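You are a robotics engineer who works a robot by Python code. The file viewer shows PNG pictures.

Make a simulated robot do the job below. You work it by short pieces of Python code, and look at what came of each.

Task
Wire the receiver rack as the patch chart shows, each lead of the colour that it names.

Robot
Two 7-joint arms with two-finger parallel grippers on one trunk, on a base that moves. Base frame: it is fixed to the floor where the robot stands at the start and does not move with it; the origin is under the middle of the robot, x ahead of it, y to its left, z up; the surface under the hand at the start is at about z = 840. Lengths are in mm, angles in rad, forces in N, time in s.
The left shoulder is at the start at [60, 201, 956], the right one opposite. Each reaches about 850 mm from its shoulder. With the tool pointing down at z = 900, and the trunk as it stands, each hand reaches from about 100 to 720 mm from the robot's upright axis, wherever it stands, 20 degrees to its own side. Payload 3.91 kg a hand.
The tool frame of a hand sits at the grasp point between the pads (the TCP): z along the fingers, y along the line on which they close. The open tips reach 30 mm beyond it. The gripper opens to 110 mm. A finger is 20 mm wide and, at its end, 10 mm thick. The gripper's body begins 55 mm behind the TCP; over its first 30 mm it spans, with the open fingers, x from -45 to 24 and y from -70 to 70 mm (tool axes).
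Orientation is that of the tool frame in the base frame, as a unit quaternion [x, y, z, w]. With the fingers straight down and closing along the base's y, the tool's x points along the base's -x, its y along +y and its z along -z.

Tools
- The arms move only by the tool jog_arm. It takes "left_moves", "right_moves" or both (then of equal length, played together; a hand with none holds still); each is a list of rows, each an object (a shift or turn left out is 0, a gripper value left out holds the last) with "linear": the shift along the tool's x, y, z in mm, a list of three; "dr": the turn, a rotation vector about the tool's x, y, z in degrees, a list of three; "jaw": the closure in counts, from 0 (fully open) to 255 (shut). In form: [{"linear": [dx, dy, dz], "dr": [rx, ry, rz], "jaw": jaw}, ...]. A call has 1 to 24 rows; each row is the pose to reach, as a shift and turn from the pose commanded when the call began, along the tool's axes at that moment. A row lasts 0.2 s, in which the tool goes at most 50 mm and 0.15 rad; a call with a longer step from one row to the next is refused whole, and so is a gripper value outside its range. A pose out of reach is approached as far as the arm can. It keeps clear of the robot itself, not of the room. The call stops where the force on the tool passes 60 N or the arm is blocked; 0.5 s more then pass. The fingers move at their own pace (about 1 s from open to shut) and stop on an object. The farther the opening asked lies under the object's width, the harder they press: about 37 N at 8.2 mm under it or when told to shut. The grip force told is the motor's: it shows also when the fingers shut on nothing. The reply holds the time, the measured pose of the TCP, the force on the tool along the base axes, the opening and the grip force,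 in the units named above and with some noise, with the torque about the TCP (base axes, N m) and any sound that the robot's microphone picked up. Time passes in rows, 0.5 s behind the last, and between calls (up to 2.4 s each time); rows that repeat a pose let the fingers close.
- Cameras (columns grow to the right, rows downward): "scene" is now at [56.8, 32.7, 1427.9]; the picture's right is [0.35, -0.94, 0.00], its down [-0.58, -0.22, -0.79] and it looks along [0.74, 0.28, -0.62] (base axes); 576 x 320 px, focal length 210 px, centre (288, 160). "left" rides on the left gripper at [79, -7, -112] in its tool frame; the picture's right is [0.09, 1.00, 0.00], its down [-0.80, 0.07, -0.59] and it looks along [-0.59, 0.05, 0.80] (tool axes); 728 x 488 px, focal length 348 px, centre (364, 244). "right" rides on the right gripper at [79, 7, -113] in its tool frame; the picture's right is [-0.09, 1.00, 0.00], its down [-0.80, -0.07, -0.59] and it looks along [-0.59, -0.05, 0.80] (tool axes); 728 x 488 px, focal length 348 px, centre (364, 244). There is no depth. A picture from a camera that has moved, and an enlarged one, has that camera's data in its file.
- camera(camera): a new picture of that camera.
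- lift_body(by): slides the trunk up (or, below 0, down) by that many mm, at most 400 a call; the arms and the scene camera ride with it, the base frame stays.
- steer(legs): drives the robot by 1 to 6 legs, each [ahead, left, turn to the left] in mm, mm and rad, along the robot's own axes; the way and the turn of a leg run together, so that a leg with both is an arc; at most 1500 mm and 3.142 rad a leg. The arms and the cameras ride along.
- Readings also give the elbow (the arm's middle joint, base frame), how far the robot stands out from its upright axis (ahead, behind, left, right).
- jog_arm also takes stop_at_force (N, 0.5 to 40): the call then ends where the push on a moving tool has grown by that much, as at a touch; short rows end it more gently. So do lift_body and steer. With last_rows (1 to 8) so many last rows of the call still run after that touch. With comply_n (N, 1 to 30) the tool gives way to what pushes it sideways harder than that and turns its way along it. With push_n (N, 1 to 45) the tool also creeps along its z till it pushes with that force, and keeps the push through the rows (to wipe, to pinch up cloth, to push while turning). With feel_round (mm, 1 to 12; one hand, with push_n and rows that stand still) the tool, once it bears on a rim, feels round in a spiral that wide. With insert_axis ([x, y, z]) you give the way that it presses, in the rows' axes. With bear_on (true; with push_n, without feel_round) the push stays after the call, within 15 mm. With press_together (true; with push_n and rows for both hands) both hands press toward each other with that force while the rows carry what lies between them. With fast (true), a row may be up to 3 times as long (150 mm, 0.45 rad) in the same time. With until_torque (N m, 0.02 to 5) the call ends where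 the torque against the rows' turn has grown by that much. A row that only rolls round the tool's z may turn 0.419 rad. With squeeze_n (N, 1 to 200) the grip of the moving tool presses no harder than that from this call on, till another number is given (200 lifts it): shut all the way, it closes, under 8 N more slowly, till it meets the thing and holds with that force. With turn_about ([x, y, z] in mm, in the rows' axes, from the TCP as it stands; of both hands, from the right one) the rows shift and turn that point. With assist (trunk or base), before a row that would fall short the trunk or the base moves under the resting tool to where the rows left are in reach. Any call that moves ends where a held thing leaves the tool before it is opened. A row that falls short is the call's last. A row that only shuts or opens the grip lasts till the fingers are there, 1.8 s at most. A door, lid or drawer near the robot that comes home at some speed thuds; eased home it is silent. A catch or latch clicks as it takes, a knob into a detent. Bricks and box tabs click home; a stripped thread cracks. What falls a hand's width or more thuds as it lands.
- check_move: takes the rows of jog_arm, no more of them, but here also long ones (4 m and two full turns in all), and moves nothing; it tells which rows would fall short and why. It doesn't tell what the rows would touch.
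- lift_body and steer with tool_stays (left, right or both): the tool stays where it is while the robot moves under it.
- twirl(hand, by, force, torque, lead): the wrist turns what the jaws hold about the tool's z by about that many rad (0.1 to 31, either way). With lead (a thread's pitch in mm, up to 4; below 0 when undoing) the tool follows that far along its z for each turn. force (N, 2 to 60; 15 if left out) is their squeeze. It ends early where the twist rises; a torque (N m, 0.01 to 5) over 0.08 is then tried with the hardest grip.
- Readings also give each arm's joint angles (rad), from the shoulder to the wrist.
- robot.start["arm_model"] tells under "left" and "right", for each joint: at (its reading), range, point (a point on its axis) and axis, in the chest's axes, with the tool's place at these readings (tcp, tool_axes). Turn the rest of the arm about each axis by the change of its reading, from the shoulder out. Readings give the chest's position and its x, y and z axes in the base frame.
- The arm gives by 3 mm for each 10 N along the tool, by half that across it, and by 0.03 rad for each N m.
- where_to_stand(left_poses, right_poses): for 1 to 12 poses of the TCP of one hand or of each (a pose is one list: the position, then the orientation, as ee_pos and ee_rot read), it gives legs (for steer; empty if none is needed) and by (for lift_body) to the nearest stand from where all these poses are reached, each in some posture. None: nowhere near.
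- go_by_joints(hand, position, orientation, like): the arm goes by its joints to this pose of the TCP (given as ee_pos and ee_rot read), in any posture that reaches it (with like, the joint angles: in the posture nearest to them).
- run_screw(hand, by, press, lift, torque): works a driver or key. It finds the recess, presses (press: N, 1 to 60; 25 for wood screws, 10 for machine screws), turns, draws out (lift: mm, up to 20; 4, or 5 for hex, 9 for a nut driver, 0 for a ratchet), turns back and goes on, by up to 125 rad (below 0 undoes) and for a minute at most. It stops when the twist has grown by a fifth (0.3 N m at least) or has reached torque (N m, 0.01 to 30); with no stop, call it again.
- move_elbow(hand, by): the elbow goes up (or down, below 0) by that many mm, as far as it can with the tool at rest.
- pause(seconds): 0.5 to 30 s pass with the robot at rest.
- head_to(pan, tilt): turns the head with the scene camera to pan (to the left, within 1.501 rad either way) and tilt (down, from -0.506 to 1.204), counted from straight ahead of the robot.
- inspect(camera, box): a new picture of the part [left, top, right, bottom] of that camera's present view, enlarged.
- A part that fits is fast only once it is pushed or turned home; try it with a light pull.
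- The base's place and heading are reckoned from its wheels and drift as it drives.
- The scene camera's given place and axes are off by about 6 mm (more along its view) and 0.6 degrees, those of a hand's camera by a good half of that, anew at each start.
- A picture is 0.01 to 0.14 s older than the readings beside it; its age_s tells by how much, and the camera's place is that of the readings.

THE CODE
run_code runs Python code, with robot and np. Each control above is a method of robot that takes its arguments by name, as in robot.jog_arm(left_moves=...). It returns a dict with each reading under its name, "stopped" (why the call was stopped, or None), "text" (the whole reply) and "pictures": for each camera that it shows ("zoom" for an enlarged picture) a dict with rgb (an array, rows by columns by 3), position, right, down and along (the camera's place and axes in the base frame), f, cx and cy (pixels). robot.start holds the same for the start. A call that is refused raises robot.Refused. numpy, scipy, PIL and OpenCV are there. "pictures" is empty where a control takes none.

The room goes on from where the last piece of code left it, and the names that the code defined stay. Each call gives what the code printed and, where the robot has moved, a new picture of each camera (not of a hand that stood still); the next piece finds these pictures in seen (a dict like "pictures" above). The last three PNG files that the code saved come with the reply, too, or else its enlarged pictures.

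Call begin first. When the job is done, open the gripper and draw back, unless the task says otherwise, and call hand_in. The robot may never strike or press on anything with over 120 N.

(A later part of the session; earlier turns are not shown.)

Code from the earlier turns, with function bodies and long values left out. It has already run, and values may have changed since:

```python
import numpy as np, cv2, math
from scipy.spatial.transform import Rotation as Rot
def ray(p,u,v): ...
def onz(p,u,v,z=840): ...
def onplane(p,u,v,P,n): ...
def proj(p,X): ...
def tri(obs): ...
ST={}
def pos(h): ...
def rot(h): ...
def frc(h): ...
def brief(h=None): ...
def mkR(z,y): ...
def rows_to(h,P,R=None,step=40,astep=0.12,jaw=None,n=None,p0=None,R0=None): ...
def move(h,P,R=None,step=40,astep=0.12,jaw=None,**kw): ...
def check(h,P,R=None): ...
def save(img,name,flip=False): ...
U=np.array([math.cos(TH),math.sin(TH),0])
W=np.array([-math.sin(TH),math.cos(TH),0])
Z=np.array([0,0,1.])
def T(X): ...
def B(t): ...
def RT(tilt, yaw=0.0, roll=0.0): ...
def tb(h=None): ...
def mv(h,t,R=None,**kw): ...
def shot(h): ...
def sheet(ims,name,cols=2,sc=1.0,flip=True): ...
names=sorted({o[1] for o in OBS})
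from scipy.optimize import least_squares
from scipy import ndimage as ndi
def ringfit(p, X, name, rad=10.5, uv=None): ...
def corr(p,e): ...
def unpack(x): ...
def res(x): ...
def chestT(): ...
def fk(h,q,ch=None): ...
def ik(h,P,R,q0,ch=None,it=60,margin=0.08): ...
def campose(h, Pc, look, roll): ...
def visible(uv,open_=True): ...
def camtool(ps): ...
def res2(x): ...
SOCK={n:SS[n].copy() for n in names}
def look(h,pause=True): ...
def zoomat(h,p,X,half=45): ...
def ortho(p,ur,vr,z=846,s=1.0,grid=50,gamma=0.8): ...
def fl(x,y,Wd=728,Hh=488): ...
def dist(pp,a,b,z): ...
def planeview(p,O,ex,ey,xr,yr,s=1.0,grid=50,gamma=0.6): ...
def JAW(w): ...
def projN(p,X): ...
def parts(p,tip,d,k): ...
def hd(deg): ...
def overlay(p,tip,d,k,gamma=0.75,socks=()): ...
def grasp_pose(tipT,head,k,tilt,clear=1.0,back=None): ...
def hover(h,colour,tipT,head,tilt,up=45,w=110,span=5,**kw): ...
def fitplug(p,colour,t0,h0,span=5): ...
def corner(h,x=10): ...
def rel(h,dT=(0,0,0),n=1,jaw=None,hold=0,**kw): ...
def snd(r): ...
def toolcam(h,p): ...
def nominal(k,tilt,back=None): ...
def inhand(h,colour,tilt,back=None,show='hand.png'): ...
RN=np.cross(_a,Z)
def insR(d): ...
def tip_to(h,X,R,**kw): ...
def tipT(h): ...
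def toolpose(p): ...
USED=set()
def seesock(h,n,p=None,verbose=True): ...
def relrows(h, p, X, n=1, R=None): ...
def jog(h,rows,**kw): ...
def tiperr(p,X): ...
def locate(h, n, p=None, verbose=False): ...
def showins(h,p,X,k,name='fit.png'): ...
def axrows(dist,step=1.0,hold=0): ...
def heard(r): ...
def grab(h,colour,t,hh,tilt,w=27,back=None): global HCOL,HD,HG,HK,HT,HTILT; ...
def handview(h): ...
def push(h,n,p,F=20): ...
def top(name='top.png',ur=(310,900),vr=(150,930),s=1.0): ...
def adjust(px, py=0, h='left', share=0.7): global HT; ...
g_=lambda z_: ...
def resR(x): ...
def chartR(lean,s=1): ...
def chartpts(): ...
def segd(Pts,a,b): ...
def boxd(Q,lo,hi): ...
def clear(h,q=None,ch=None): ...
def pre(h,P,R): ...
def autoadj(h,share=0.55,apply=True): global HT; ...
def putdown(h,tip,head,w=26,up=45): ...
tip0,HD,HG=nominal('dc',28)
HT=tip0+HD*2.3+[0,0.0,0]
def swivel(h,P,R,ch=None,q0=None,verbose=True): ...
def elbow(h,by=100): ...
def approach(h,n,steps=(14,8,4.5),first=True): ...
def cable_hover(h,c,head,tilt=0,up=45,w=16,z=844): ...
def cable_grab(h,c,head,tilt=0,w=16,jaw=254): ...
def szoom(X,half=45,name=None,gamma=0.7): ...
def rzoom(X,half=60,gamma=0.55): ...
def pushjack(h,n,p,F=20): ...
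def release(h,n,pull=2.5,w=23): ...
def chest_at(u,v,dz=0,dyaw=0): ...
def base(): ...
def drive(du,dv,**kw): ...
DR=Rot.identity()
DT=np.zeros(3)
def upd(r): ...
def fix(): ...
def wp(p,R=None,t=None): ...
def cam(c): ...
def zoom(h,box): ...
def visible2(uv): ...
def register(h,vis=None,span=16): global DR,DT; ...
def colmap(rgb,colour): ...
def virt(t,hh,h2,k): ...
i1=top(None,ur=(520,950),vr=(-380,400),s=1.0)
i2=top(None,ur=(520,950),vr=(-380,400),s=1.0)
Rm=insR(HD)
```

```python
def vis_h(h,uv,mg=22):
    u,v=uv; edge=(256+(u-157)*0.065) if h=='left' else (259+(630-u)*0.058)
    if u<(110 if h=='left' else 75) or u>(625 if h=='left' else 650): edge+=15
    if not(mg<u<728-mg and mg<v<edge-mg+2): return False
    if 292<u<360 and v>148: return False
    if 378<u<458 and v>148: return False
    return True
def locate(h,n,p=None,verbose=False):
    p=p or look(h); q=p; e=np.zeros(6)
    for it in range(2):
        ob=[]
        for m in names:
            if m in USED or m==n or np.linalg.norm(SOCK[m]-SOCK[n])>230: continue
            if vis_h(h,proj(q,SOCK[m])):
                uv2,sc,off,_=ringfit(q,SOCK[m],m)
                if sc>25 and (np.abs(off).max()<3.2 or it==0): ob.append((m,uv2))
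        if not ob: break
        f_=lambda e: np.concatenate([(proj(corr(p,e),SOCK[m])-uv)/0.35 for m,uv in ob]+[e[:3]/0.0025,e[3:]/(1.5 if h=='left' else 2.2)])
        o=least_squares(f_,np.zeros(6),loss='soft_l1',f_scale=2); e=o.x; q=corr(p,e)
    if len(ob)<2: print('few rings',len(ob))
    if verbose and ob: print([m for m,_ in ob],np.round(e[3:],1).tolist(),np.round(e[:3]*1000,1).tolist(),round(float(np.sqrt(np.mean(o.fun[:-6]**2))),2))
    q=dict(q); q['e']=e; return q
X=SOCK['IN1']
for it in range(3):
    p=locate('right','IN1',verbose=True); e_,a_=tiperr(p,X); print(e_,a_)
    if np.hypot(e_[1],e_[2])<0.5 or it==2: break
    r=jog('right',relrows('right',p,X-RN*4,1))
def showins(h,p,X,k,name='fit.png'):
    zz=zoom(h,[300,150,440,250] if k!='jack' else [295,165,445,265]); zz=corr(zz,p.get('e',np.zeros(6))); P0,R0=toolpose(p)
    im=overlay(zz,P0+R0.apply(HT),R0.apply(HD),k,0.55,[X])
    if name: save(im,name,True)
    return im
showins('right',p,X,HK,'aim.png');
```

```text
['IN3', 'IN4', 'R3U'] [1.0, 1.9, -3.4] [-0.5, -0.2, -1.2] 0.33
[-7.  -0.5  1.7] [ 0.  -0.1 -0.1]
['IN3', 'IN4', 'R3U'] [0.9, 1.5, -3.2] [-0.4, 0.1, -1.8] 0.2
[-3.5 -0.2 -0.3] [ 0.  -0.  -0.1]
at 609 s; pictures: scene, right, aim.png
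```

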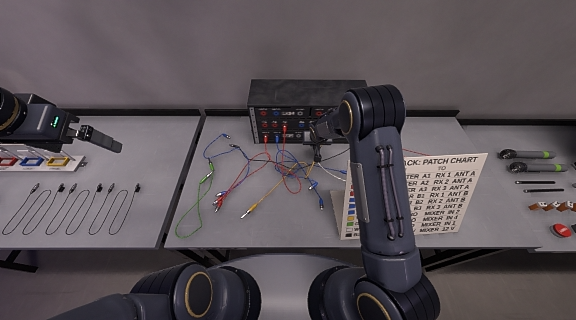

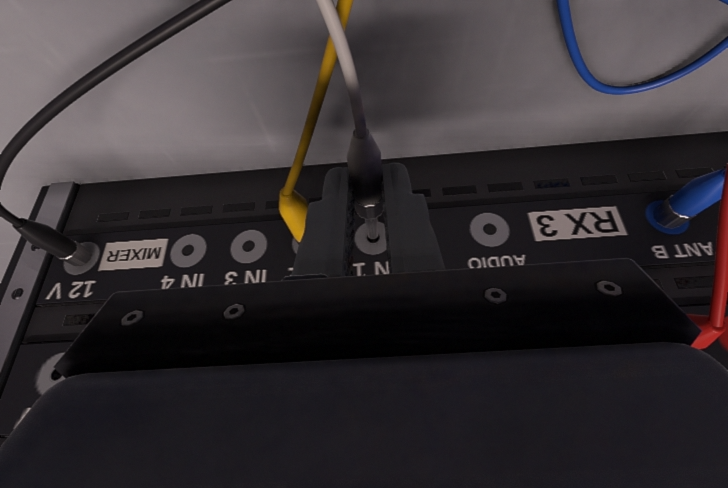

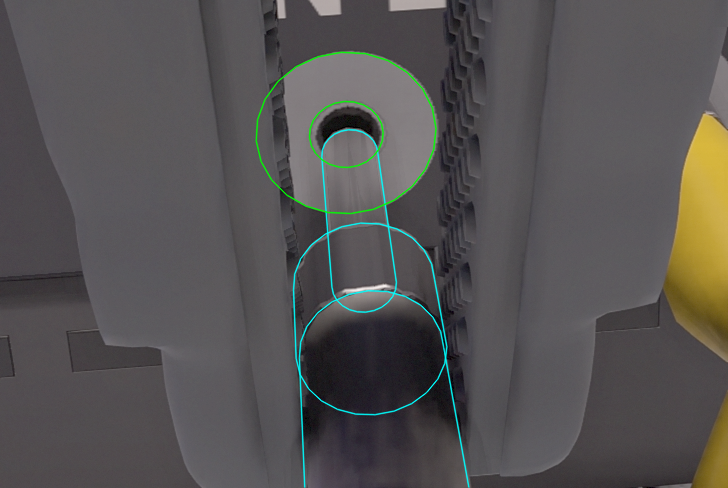

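```python
snap,p=pushjack('right','IN1',p); showins('right',p,SOCK['IN1'],HK,'in.png')
if snap:
    ok=release('right','IN1',w=20); print(ok,clear('right'))
    r=mv('right',[690,330,1150],RT(25,10),step=25); print(clear('right'))
    r=mv('right',[690,180,1180],RT(15,0),step=25,jaw=0); p=look('right')
    save(ortho(p,(600,900),(-200,420),z=847,s=0.6),'o1.png')
```

```text
part way [14.7 -0.2  0.5] [ 0.  -0.1  0. ] F [-3.3  0.4  2.8]
SOUND ['heard: snap']
stopped: stopped in row 20 (right hand): the force on the tool changed by as much as was asked; the commanded pose now lies on the row's line, as far along as the tool got
after push [27.6 -0.   0.3] [-0.   0.4  0. ] F [-6.6  0.9  3.7] heard snap
pull test [27.7 -0.   0.4] F [3.8 1.1 1.9]
True {'upper': 207, 'fore': 82, 'wrist': 92, 'hand': 64}
{'upper': 243, 'fore': 211, 'wrist': 179, 'hand': 116}
at 629 s; pictures: scene, right, in.png, o1.png
```

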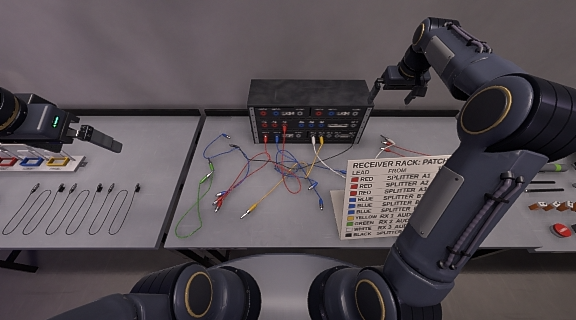

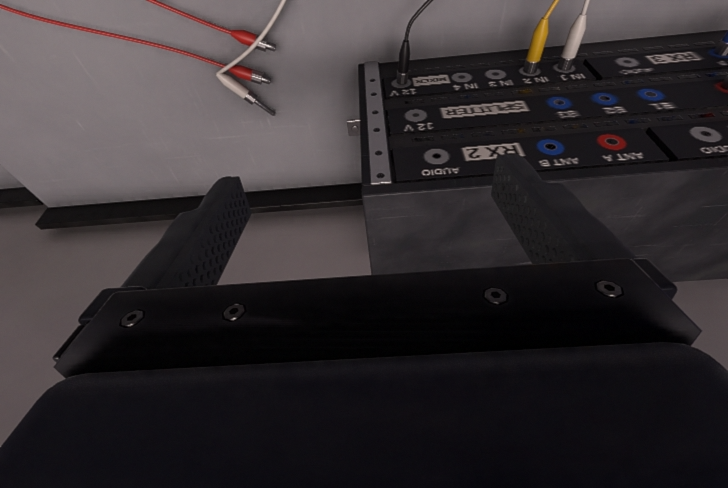

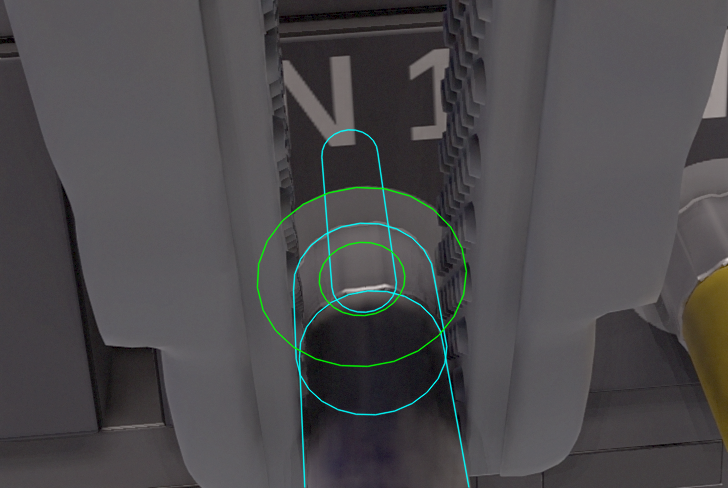

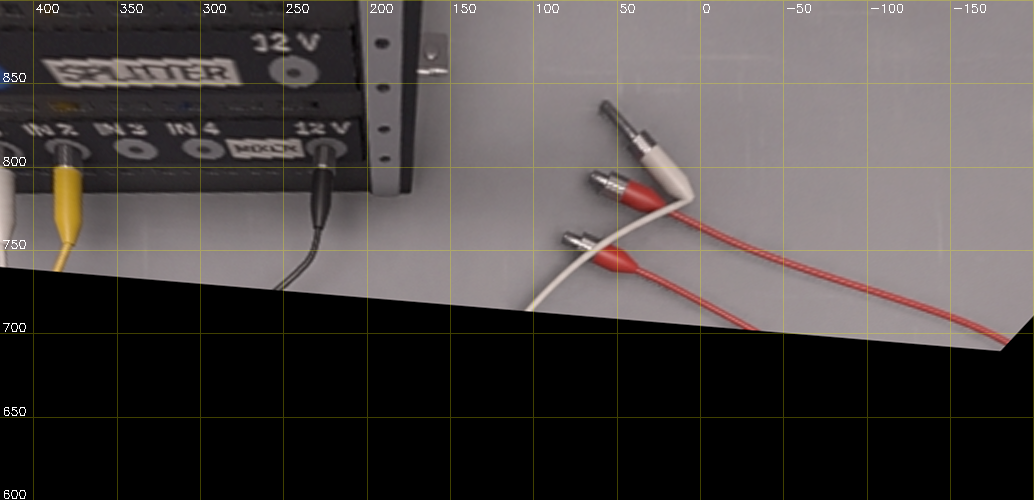

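```python
c0,C0=chestT()
for bv in(0,80,160,260):
    for tip,hdg in(([838,58,847],43),([848,20,847],35),([759,82,847],66)):
        P,R=grasp_pose(tip,hdg,'jack' if hdg<60 else 'coax',28); ch=chest_at(100,bv); q,ok=ik('right',P,R,[0.0,1.1,0.0,1.0,0,0.8,-0.7],ch); print(bv,hdg,ok,clear('right',q,ch))
```

```text
0 43 True {'upper': 81, 'fore': 35, 'wrist': 169, 'hand': 144}
0 35 True {'upper': 93, 'fore': 42, 'wrist': 164, 'hand': 145}
0 66 True {'upper': 97, 'fore': 36, 'wrist': 151, 'hand': 133}
80 43 True {'upper': 81, 'fore': 36, 'wrist': 169, 'hand': 144}
80 35 True {'upper': 91, 'fore': 40, 'wrist': 164, 'hand': 145}
80 66 True {'upper': 95, 'fore': 34, 'wrist': 151, 'hand': 134}
160 43 True {'upper': 78, 'fore': 32, 'wrist': 169, 'hand': 144}
160 35 True {'upper': 85, 'fore': 34, 'wrist': 164, 'hand': 145}
160 66 True {'upper': 89, 'fore': 28, 'wrist': 151, 'hand': 134}
260 43 True {'upper': 71, 'fore': 23, 'wrist': 169, 'hand': 144}
260 35 True {'upper': 74, 'fore': 21, 'wrist': 164, 'hand': 145}
260 66 True {'upper': 84, 'fore': 18, 'wrist': 151, 'hand': 133}
at 629 s; pictures: none, as the robot has not moved
```

```python
r=mv('right',[690,330,1190],RT(25,20),step=30)
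drive(-3,-460); register('left')
P,R=grasp_pose([838,58,847],43,'jack',28,back=-7)
r=move('right',P+Z*170,R,jaw=JAW(50),step=25); print(clear('right')); elbow('right')
r=move('right',P+Z*60,R,step=20,stop_at_force=5); print(clear('right')); pre('right',P,R)
p=look('right'); zz=zoomat('right',p,B([805,28,847]),70)
t,hh=fitplug(zz,'white',[838,58,847],43,6); print(t,hh); save(overlay(zz,B(t),hd(hh),'jack'),'fit.png',True)
```

```text
base [93.235, 52.145, 0.16] None {'upper': 253, 'fore': 384, 'wrist': 322, 'hand': 195} {'upper': 276, 'fore': 245, 'wrist': 200, 'hand': 152}
register 10 rings; shift [6.7206, 0.4878, 0.002, 0.5666] rms 0.17
base [100.071, 52.715, 0.161]
{'upper': 139, 'fore': 124, 'wrist': 216, 'hand': 161}
elbow [ 458.1 -112.  1301.7] [-0.28, 1.13, -0.13, 0.77, 0.04, 0.9, -0.57] {'upper': 141, 'fore': 126, 'wrist': 216, 'hand': 161} None
{'upper': 94, 'fore': 65, 'wrist': 186, 'hand': 176}
pre True [-0.17, 1.39, -0.09, 0.78, 0.04, 0.62, -0.66] {'upper': 51, 'fore': 28, 'wrist': 194, 'hand': 160}
[841.4  58.2 847. ] 41.19580815626761
at 643 s; pictures: scene, right, left, fit.png
```

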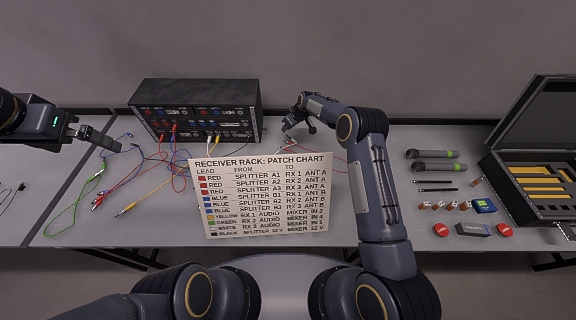

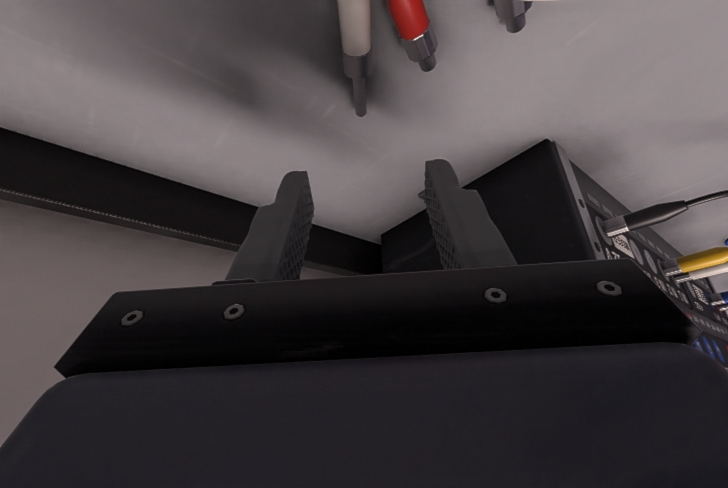

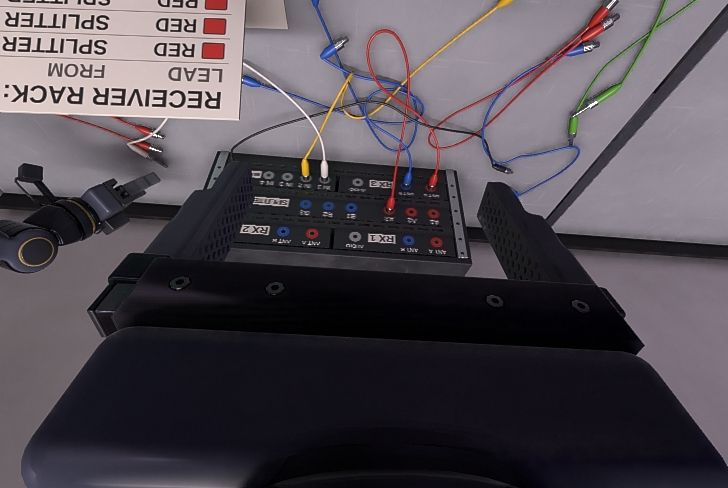

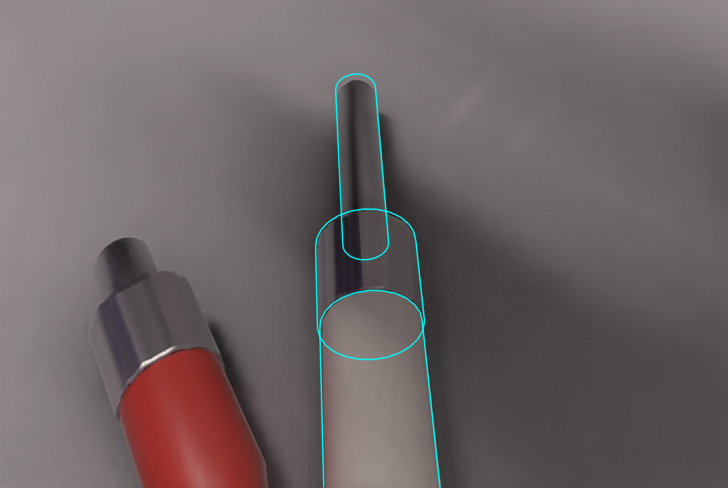

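```python
P,R=grasp_pose(t,hh,'jack',28,clear=0,back=-9)
r=move('right',P+Z*22,R,jaw=JAW(18),step=15); print(clear('right'))
r=move('right',P-Z*4,R,step=2.5,stop_at_force=3); print(corner('right'),clear('right'))
r=rel('right',(0,0,1)); r=rel('right',jaw=255,hold=2); print(ST['right_grip_width'])
r=rel('right',(8,-45,1.0),n=9,stop_at_force=4)
r=rel('right',jaw=JAW(22),hold=1); r=rel('right',(0,0,35),n=3)
t0_=t+[8,-45,0]
t,hh=hover('right','white',t0_,hh,28,up=55,w=45,span=8); print(clear('right'))
```

```text
{'upper': 62, 'fore': 39, 'wrist': 192, 'hand': 166}
stopped: stopped in row 10 (right hand): the force on the tool changed by as much as was asked; the commanded pose now lies on the row's line, as far along as the tool got
[826.9  43.5 838.9] {'upper': 47, 'fore': 26, 'wrist': 196, 'hand': 160}
4.9
plug [846.4  16.7 847. ] 38.8
right T [804.8 -26.8 928.7] z [0.35, 0.315, -0.882] y [-0.658, 0.753, 0.008] F [-0.7 -0.6 -0.2] w 44.9 gf 0.1 q [-0.1, 1.16, -0.06, 1.0, 0.03, 0.62, -0.71] elb [ 471.5 -162.3 1269.8]
{'upper': 125, 'fore': 78, 'wrist': 169, 'hand': 171}
at 655 s; pictures: scene, right, fit.png
```

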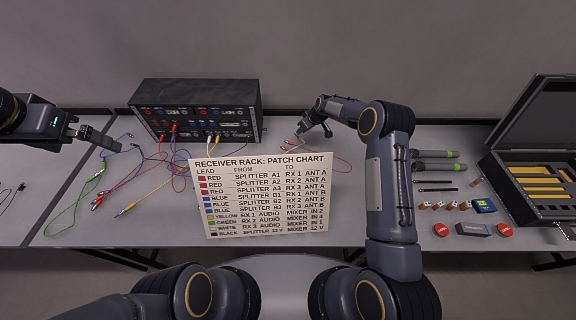

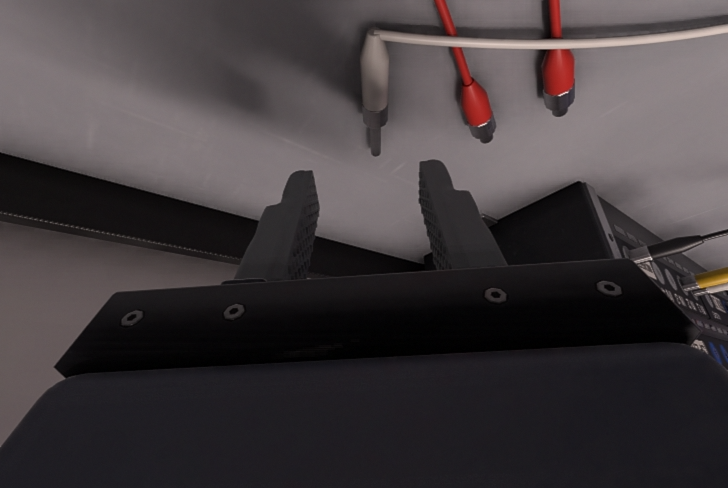

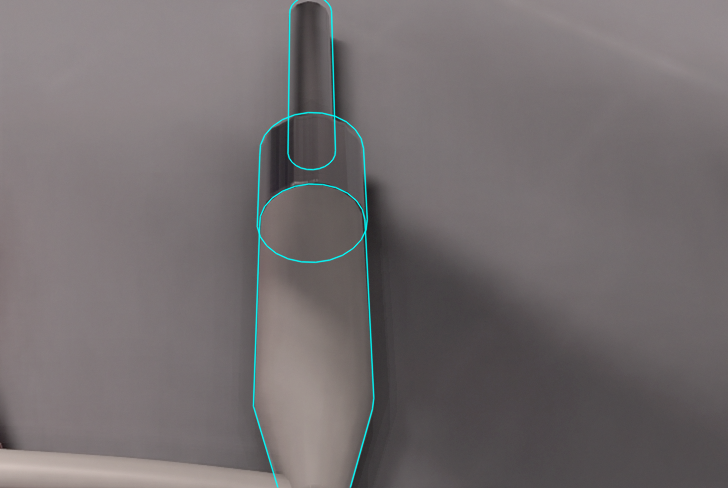

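```python
ok=grab('right','white',t,hh,28); print(ok,clear('right'))
if ok:
    autoadj('right')
    r=mv('right',[760,10,1020],RT(28,30),step=20); r=mv('right',[700,20,1170],RT(28,20),step=20); tb('right'); print(clear('right'))
    drive(0,230); r=rel('right',(-20,0,90),n=4); drive(0,270); register('left'); tb('right')
    top(ur=(400,900),vr=(-50,800),s=1.0)
```

```text
stopped: stopped in row 8 (right hand): the force on the tool changed by as much as was asked; the commanded pose now lies on the row's line, as far along as the tool got
touch at [803.  -17.8 840.1] aim [803.2 -18.1 840. ]
width 12.2
width 12.2 F [-0.1  0.6 -0.6]
True {'upper': 120, 'fore': 67, 'wrist': 161, 'hand': 166}
auto shift -0.45 contrast 1.0 0.2
right T [ 699.    19.1 1170.1] z [0.447, 0.161, -0.88] y [-0.342, 0.94, -0.002] F [ 0.5 -0.1  0.3] w 12.2 gf 37.0 q [-0.68, 0.65, -0.43, 1.34, -0.08, 0.82, -0.0] elb [ 320.9 -118.1 1432. ]
{'upper': 271, 'fore': 216, 'wrist': 180, 'hand': 118}
base [99.66, 285.208, 0.17] None {'upper': 282, 'fore': 492, 'wrist': 446, 'hand': 358} {'upper': 254, 'fore': 219, 'wrist': 188, 'hand': 123}
base [103.092, 554.968, 0.171] None {'upper': 465, 'fore': 690, 'wrist': 667, 'hand': 610} {'upper': 240, 'fore': 310, 'wrist': 304, 'hand': 239}
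register 6 rings; shift [-0.0904, -3.6862, 0.0007, -0.249] rms 0.21
base [102.986, 551.183, 0.172]
right T [ 679.6  520.3 1260.5] z [0.446, 0.162, -0.88] y [-0.346, 0.938, -0.003] F [ 0.9 -0.8 -0.4] w 12.2 gf 36.7 q [-0.75, 0.56, -0.44, 1.19, -0.11, 1.06, 0.03] elb [ 297.3  372.  1442.2]
at 675 s; pictures: scene, right, left, hand.png, top.png
```

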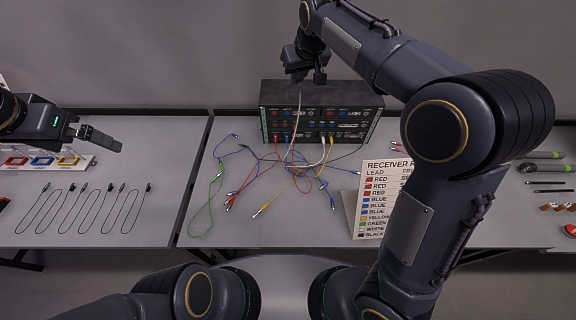

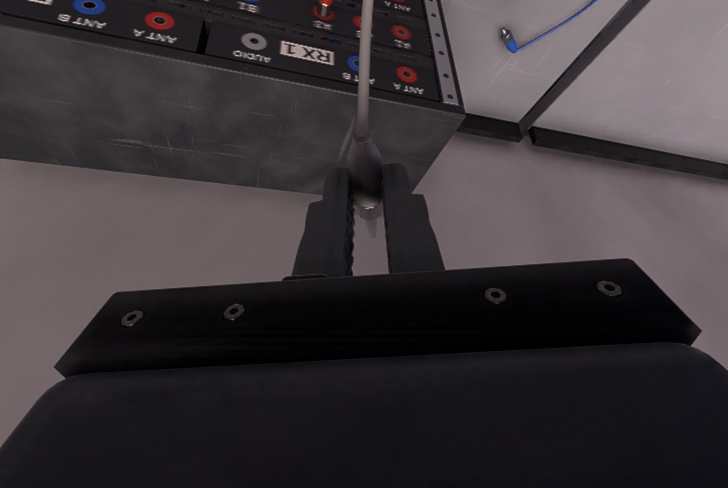

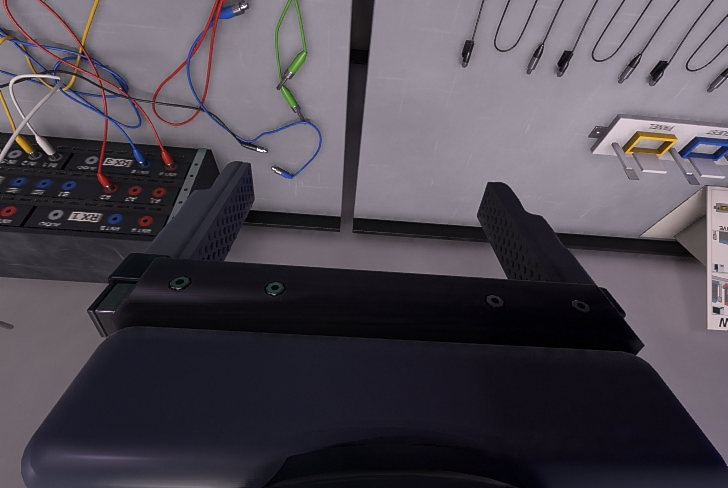

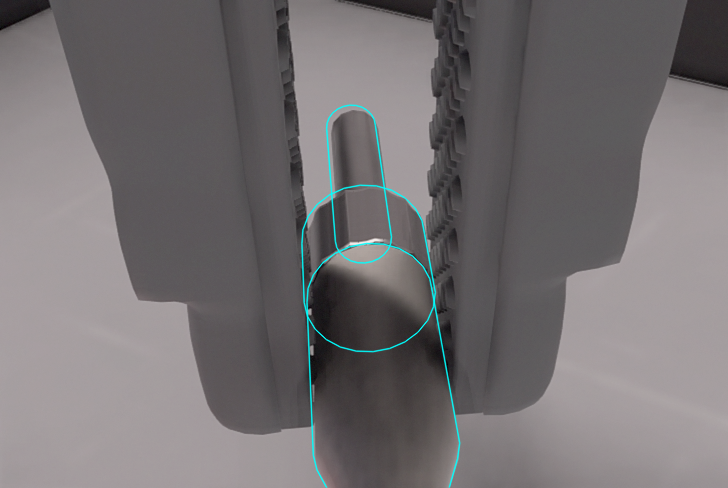

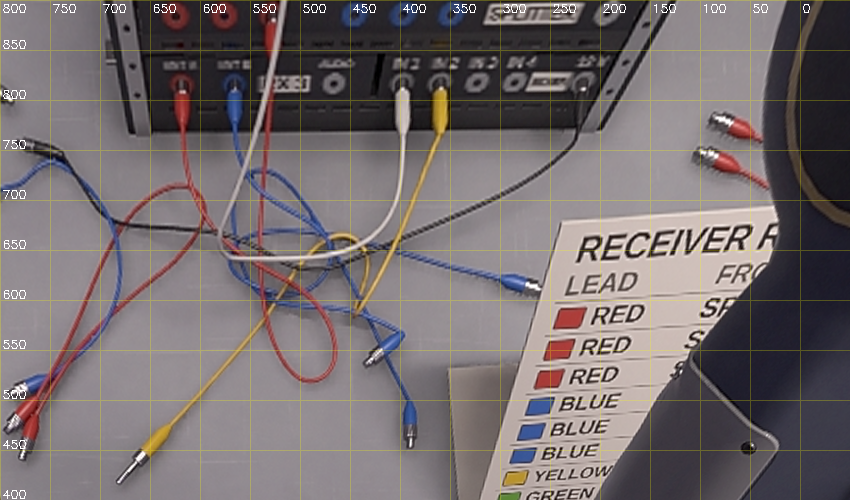

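```python
adjust(3,0,'right',0.55)
Rm=insR(HD)
r=tip_to('right',SOCK['R3U']-RN*70+Z*170+W*30,Rm,step=20); print(clear('right'))
r=tip_to('right',SOCK['R3U']-RN*40+Z*45,Rm,step=15,stop_at_force=3); print(clear('right'))
p=approach('right','R3U',first=False)
```

```text
HT [-41.5   0.   49.8] along -0.5 up -0.2
{'upper': 240, 'fore': 192, 'wrist': 171, 'hand': 129}
{'upper': 211, 'fore': 108, 'wrist': 119, 'hand': 108}
{'upper': 188, 'fore': 103, 'wrist': 127, 'hand': 133}
few rings 1
['IN3', 'IN4'] [-0.9, 1.6, -6.3] [-0.5, -1.7, -0.3] 0.6
[-8.3  2.8  1.7] [ 0.  -0.2 -0.5]
few rings 0
[ 2.2  0.5 -2.9] [ 0.  -0.2 -0.5]
few rings 0
[-5.6  1.5 -0.9] [ 0.  -0.1 -0.4]
at 691 s; pictures: scene, right, hand.png, aim.png
```

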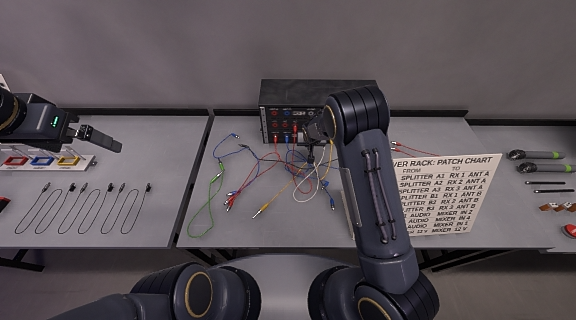

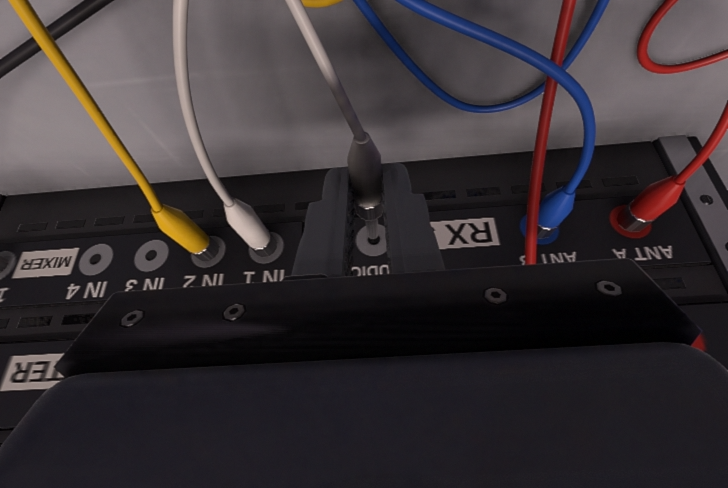

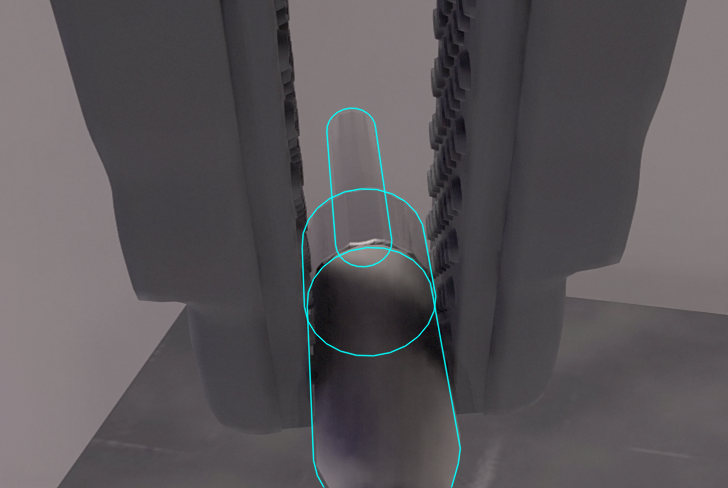

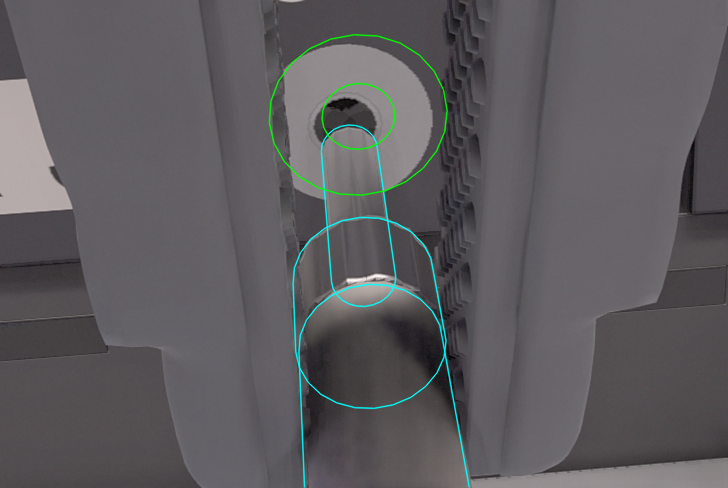

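```python
_rr=np.arange(5.0,16.01,0.2); _aa=np.linspace(0,2*np.pi,36,endpoint=False)
def rtype(m): return 'r' if (m in('A1','A2','A3') or m.endswith('A')) else 'b' if (m in('B1','B2','B3') or m.endswith('B')) else 'g'
def ringedges(q,m,win):
    f=q['rgb'].astype(np.float32); t_=rtype(m)
    f=f[...,0]-0.5*(f[...,1]+f[...,2]) if t_=='r' else f[...,2]-f[...,0] if t_=='b' else f.mean(2)
    Wn=np.cross(Z,RN); dirs=np.cos(_aa)[:,None]*Wn+np.sin(_aa)[:,None]*Z
    P=SOCK[m]+dirs[:,None,:]*_rr[None,:,None]; uv=projN(q,P.reshape(-1,3)).reshape(len(_aa),len(_rr),2)
    val=ndi.map_coordinates(f,[uv[...,1]-.5,uv[...,0]-.5],order=1,cval=-999); gry=ndi.map_coordinates(q['rgb'].mean(2),[uv[...,1]-.5,uv[...,0]-.5],order=1,cval=999)
    out=[]
    for i in range(len(_aa)):
        v=val[i]
        if v.min()<-900: continue
        gs=np.array([v[j-6:j-1].mean()-v[j+2:j+7].mean() if 6<=j<len(_rr)-7 and abs(_rr[j]-10.5)<=win else -9 for j in range(len(_rr))])
        j=gs.argmax()
        if gs[j]<22: continue
        hi=v[j-6:j-2].mean(); lo=v[j+3:j+7].mean()
        if t_=='g' and not(hi>1.7*lo and hi<150): continue
        if t_!='g' and (gry[i,j+3:j+7].mean()>62 or lo>0.35*hi): continue
        mid=(hi+lo)/2; ks=[k for k in range(j-3,j+3) if v[k]>=mid>v[k+1]]
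        if not ks: continue
        k=ks[0]; fr=(v[k]-mid)/(v[k]-v[k+1]); out.append(uv[i,k]*(1-fr)+uv[i,k+1]*fr)
    return np.array(out).reshape(-1,2)
def onface(q,uv,m):
    d=np.array(q['along'])+np.outer((uv[:,0]-q['cx'])/q['f'],q['right'])+np.outer((uv[:,1]-q['cy'])/q['f'],q['down']); o_=np.array(q['position'])
    return o_+d*(((SOCK[m]-o_)@RN)/(d@RN))[:,None]
def locate(h,n,p=None,verbose=False):
    p=p or look(h); zz=zoomat(h,p,SOCK[n],36); e=np.zeros(6)
    for win in(4.0,2.5,1.2,0.8):
        q=corr(p,e); qz=corr(zz,e); ob=[]
        for m in names:
            if np.linalg.norm(SOCK[m]-SOCK[n])>200: continue
            if m==n:
                uv=ringedges(qz,m,win)
                if len(uv): ob.append((m,zz,uv,0.12))
                continue
            c=proj(q,SOCK[m])
            if not(0<c[0]<728 and 0<c[1]<340): continue
            uv=ringedges(q,m,win)
            if len(uv):
                edge=(256+(uv[:,0]-157)*0.065) if h=='left' else (259+(630-uv[:,0])*0.058)
                uv=uv[(uv[:,1]<edge-3)|(uv[:,0]<80)|(uv[:,0]>680)]
            if len(uv)>=6: ob.append((m,p,uv,0.35))
        if not ob: print('NO RINGS'); break
        f_=lambda e: np.concatenate([(np.linalg.norm(onface(corr(pp,e),uv,m)-SOCK[m],axis=1)-10.5)/s for m,pp,uv,s in ob]+[e[:3]/0.002,e[3:]/2.0])
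        o=least_squares(f_,e,loss='cauchy',f_scale=max(1.0,win*1.2),x_scale=[.002]*3+[1]*3); e=o.x
    if verbose and ob: print([(m,len(uv)) for m,_,uv,_ in ob],np.round(e[3:],1).tolist(),np.round(e[:3]*1000,1).tolist(),'med',round(float(np.median(np.abs(o.fun[:-6]))),2))
    q=corr(p,e); q['e']=e; return q
X=SOCK['R3U']
for it in range(4):
    p=locate('right','R3U',verbose=True); e_,a_=tiperr(p,X); print(e_,a_)
    if (np.hypot(e_[1],e_[2])<0.5 and it>0) or it==3: break
    r=jog('right',relrows('right',p,X-RN*4.5,1,insR(HD) if it==0 else None))
showins('right',p,X,HK,'aim.png');
```

```text
[('IN1', 27), ('IN2', 27), ('IN3', 36), ('IN4', 36), ('R3A', 25), ('R3B', 20), ('R3U', 23)] [0.2, -1.0, -5.5] [-9.4, -8.8, 2.1] med 0.27
[-10.4  -0.1   2.4] [ 0.  -0.6 -0.9]
[('IN1', 26), ('IN2', 26), ('IN3', 36), ('IN4', 36), ('R3A', 24), ('R3B', 21), ('R3U', 26)] [1.5, -0.7, -5.4] [-2.0, -10.1, 1.5] med 0.29
[-3.8  0.5 -1.2] [-0.   0.3  0.1]
[('A1', 9), ('IN1', 27), ('IN2', 26), ('IN3', 36), ('IN4', 36), ('R3A', 24), ('R3B', 21), ('R3U', 26)] [1.4, -0.0, -6.7] [0.0, -9.2, 1.0] med 0.31
[-3.9  0.2  0. ] [-0.   0.4  0.1]
at 695 s; pictures: scene, right, aim.png
```

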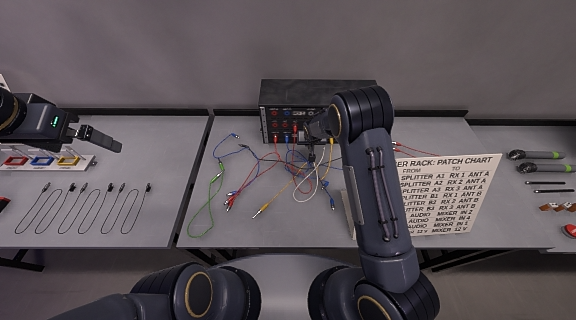

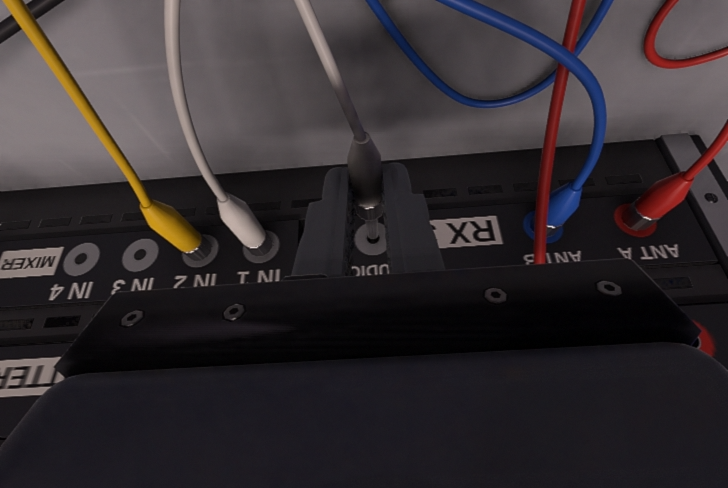

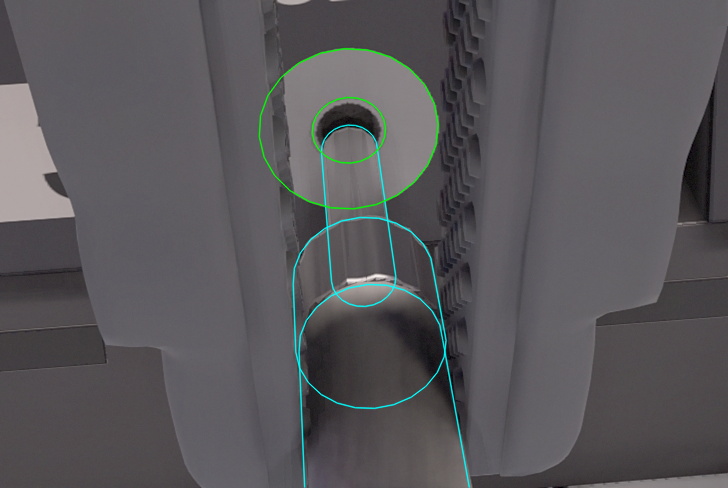

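```python
def rereg(h,p):
    # fold a close-range fit (picture p from locate) into the frame: level shift and yaw only
    global DR,DT
    e=p['e']; M=np.c_[p['right'],p['down'],p['along']]; dth=(M@e[:3])[2]; d=M@e[3:]; d[2]=0
    R=Rot.from_euler('z',dth); c=np.array(p['position'])-d; t=c+d-R.apply(c)
    DT=R.apply(DT)+t; DR=R*DR; fix(); print('rereg',T(d),round(dth,4),np.round(base(),3).tolist())
rereg('right',p); p=locate('right','R3U',verbose=True); print(tiperr(p,X))
snap,p=pushjack('right','R3U',p); showins('right',p,SOCK['R3U'],HK,'in.png')
if snap:
    ok=release('right','R3U',w=22); print(ok,clear('right'))
    r=mv('right',[660,400,1180],RT(20,0),step=25); print(clear('right'))
    r=mv('right',[520,100,1290],RT(20,0),jaw=0)
    r=upd(robot.head_to(pan=0.0,tilt=0.9)); top(ur=(320,900),vr=(150,950),s=0.85)
```

```text
rereg [-5.9  1.7  0. ] -0.0087 [97.89, 557.283, 0.164]
[('IN1', 28), ('IN2', 27), ('IN3', 36), ('IN4', 36), ('R3A', 25), ('R3B', 22), ('R3U', 26)] [-0.1, 0.4, -1.3] [-10.6, -0.6, -2.3] med 0.26
(array([-3.9,  0.2, -0. ]), array([ 0. , -0.3,  0.1]))
part way [14.1  0.1  1.2] [-0.   0.4  0.2] F [-4.2  1.1  2.7]
SOUND ['heard: snap']
stopped: stopped in row 20 (right hand): the force on the tool changed by as much as was asked; the commanded pose now lies on the row's line, as far along as the tool got
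after push [27.   0.2  0.4] [-0.   0.3  0.1] F [-6.5  0.2  2.9] heard snap
pull test [27.   0.2  0.4] F [ 2.5 -0.3 -1.1]
True {'upper': 217, 'fore': 118, 'wrist': 129, 'hand': 105}
{'upper': 248, 'fore': 244, 'wrist': 203, 'hand': 150}
at 716 s; pictures: scene, right, in.png, top.png
```

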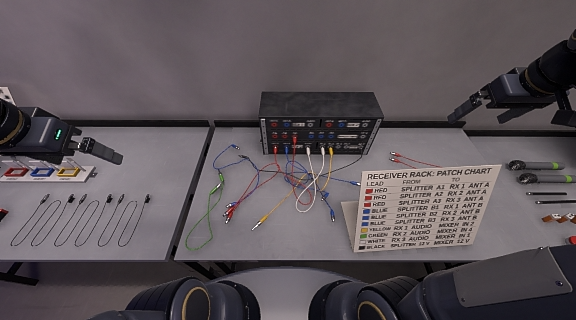

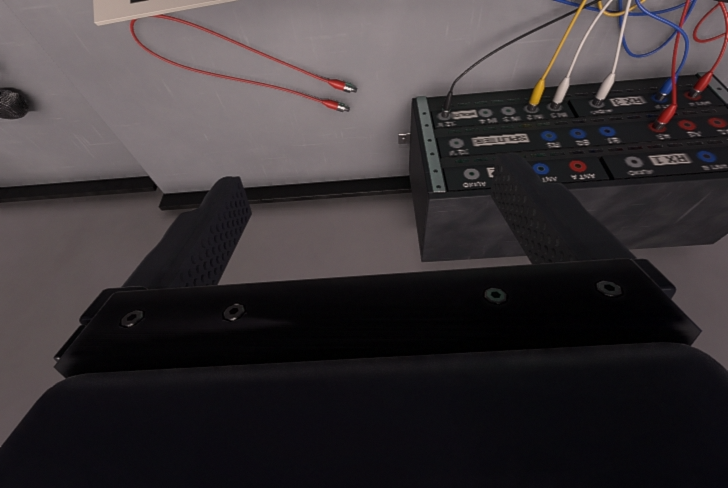

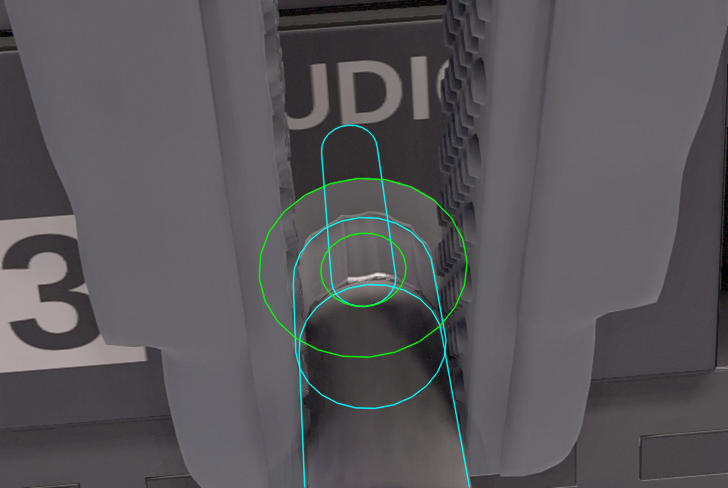

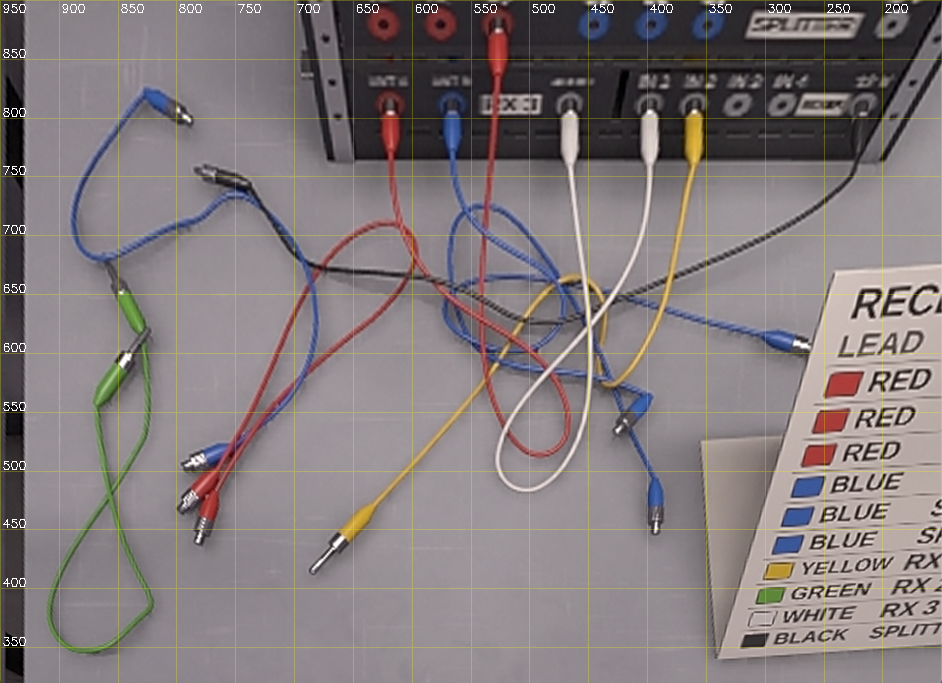

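```python
drive(0,-190)
r=mv('left',[560,560,1200],RT(25,0)); register('left')
r=mv('left',[640,430,1060],RT(22,-80)); print(clear('left'))
pre('left',*grasp_pose([617,236,847],-106,'coax',28))
t,hh=hover('left','blue',[617,236,847],-106,28,up=60,w=45,span=8,step=20); print(clear('left'))
```

```text
base [96.753, 367.455, 0.165] None {'upper': 330, 'fore': 548, 'wrist': 508, 'hand': 430} {'upper': 255, 'fore': 342, 'wrist': 278, 'hand': 155}
register 9 rings; shift [4.8274, -2.2921, 0.0045, 0.1136] rms 0.16
base [101.498, 365.278, 0.169]
{'upper': 323, 'fore': 215, 'wrist': 174, 'hand': 113}
pre True [-0.0, 1.37, 0.59, 1.2, -0.6, 0.84, -1.21] {'upper': 210, 'fore': 104, 'wrist': 129, 'hand': 53}
plug [616.1 237.1 847. ] -106.9
left T [628.  275.4 933.1] z [-0.129, -0.451, -0.883] y [0.961, -0.278, 0.001] F [-0.1  0.8  1. ] w 44.7 gf 0.1 q [-0.02, 1.25, 0.63, 1.23, -0.57, 0.92, -1.17] elb [ 480.3  597.4 1237.3]
{'upper': 228, 'fore': 106, 'wrist': 116, 'hand': 70}
at 727 s; pictures: scene, right, left, fit.png
```

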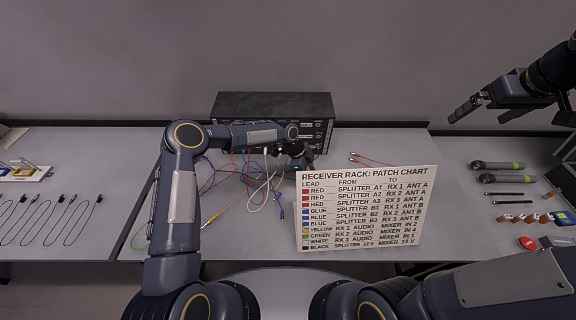

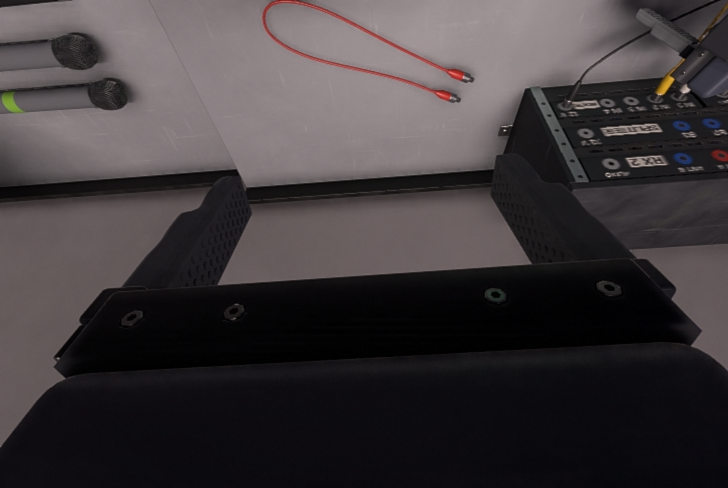

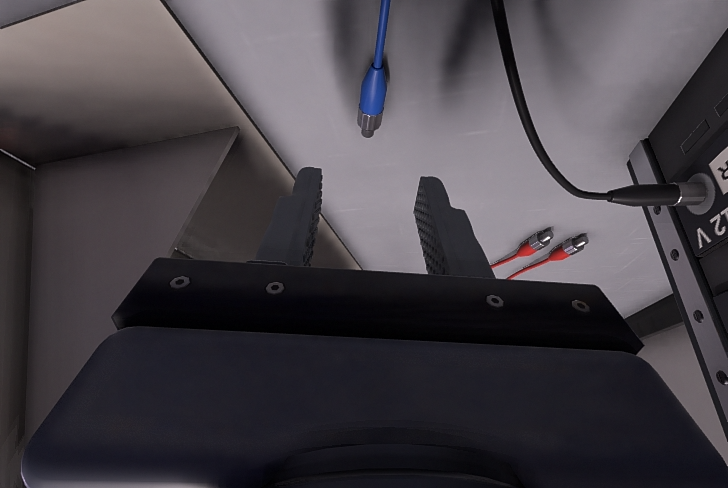

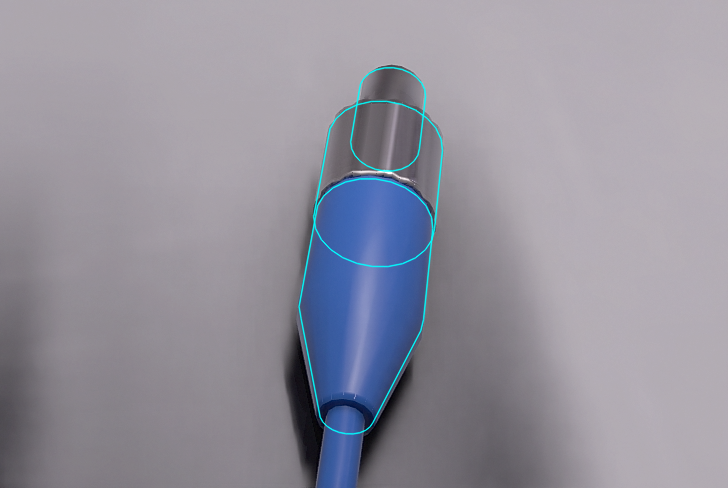

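```python
def handpts():
    L=[]
    for lo,hi in(([-46,-40,-97],[-30,40,-55]),([-31,-57,-103],[26,57,-48]),([68,-22,-143],[102,22,-108]),([-12,-28,-48],[12,28,30]),([-36,-36,-240],[36,36,-103])):
        L+=[[x,y,z] for x in(lo[0],hi[0]) for y in np.linspace(lo[1],hi[1],3) for z in np.linspace(lo[2],hi[2],3)]
    return np.array(L,float)
HP=handpts()
def pathclear(h,P,R,n=12):
    p0,R0=pos(h),rot(h); rv=(R0.inv()*R).as_rotvec(); C=chartpts(); ch=1e9; rk=1e9
    for s in np.linspace(0,1,n):
        p_=p0+(P-p0)*s; Rm=(R0*Rot.from_rotvec(rv*s)).as_matrix(); Q=(C-p_)@Rm
        ch=min(ch,boxd(Q,[-46,-58,-135],[30,58,-55]),boxd(Q,[30,-32,-145],[102,32,-108]),boxd(Q,[-13,-35,-55],[13,35,30]),segd(C,p_-Rm[:,2]*135,p_-Rm[:,2]*205)-40)
        Wp=p_+HP@Rm.T; Tp=np.c_[Wp@U,Wp@W,Wp[:,2]]
        rk=min(rk,boxd(Tp,[784,170,840],[990,664,1063]))
    return round(ch),round(rk)
def go(h,t,R,**kw):
    c=pathclear(h,B(t),R)
    if min(c)<12: raise RuntimeError(('path too tight (chart, rack)',c))
    r=mv(h,t,R,**kw); snd(r); print('go',np.round(t).tolist(),c,clear(h),'F',T(frc(h)))
    if r['stopped']: raise RuntimeError('stopped')
    return r
def gotip(h,n,back,up,side=0,**kw):
    R=insR(HD); return go(h,T(SOCK[n]-RN*back+Z*up+W*side-R.apply(HT)),R,**kw)
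def plug_in(h,n,w=23):
    p=approach(h,n,first=False)
    if p is None: return False
    snap,p=(pushjack if HK=='jack' else push)(h,n,p); showins(h,p,SOCK[n],HK,'in.png')
    return release(h,n,w=w) if snap else False
ok=grab('left','blue',t,hh,28); print(ok)
if ok:
    autoadj('left')
    go('left',[670,340,990],RT(28,-70),step=15,astep=0.1,stop_at_force=3)
    gotip('left','B3',45,25,step=15,astep=0.1,stop_at_force=3)
    print(plug_in('left','B3'))
```

```text
stopped: stopped in row 7 (left hand): the force on the tool changed by as much as was asked; the commanded pose now lies on the row's line, as far along as the tool got
touch at [627.  268.4 840.4] aim [625.8 269.2 840. ]
width 12.5
width 12.4 F [ 0.5  0.3 -1.1]
True
auto shift -1.15 contrast 1.0 0.0
go [670, 340, 990] (65, 59) {'upper': 282, 'fore': 141, 'wrist': 129, 'hand': 110} F [-0.5 -0.3 -1.4]
go [701.0, 363.0, 1012.0] (47, 58) {'upper': 254, 'fore': 97, 'wrist': 101, 'hand': 49} F [-0.2 -0.4  0.4]
{'upper': 230, 'fore': 96, 'wrist': 110, 'hand': 80}
[('A2', 36), ('A3', 26), ('B1', 36), ('B2', 25), ('B3', 16), ('IN1', 27), ('IN2', 27), ('IN3', 36), ('IN4', 36), ('M12', 32), ('R2U', 17), ('R3B', 21), ('R3U', 27), ('S12', 36)] [0.6, -0.4, -2.1] [-2.1, 1.4, -0.7] med 0.31
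[-4.5  0.   0.1] [ 0.  -0.2  0.1]
SOUND ['heard: snap']
stopped: stopped in row 20 (left hand): the force on the tool changed by as much as was asked; the commanded pose now lies on the row's line, as far along as the tool got
after push [ 9.5  0.2 -0. ] [-0.   0.3  0.3] F [-6.3  3.9  3. ] heard snap
pull test [ 9.5  0.2 -0. ] F [ 2.5  2.1 -0.2]
True
at 759 s; pictures: scene, left, hand.png, aim.png, in.png
```

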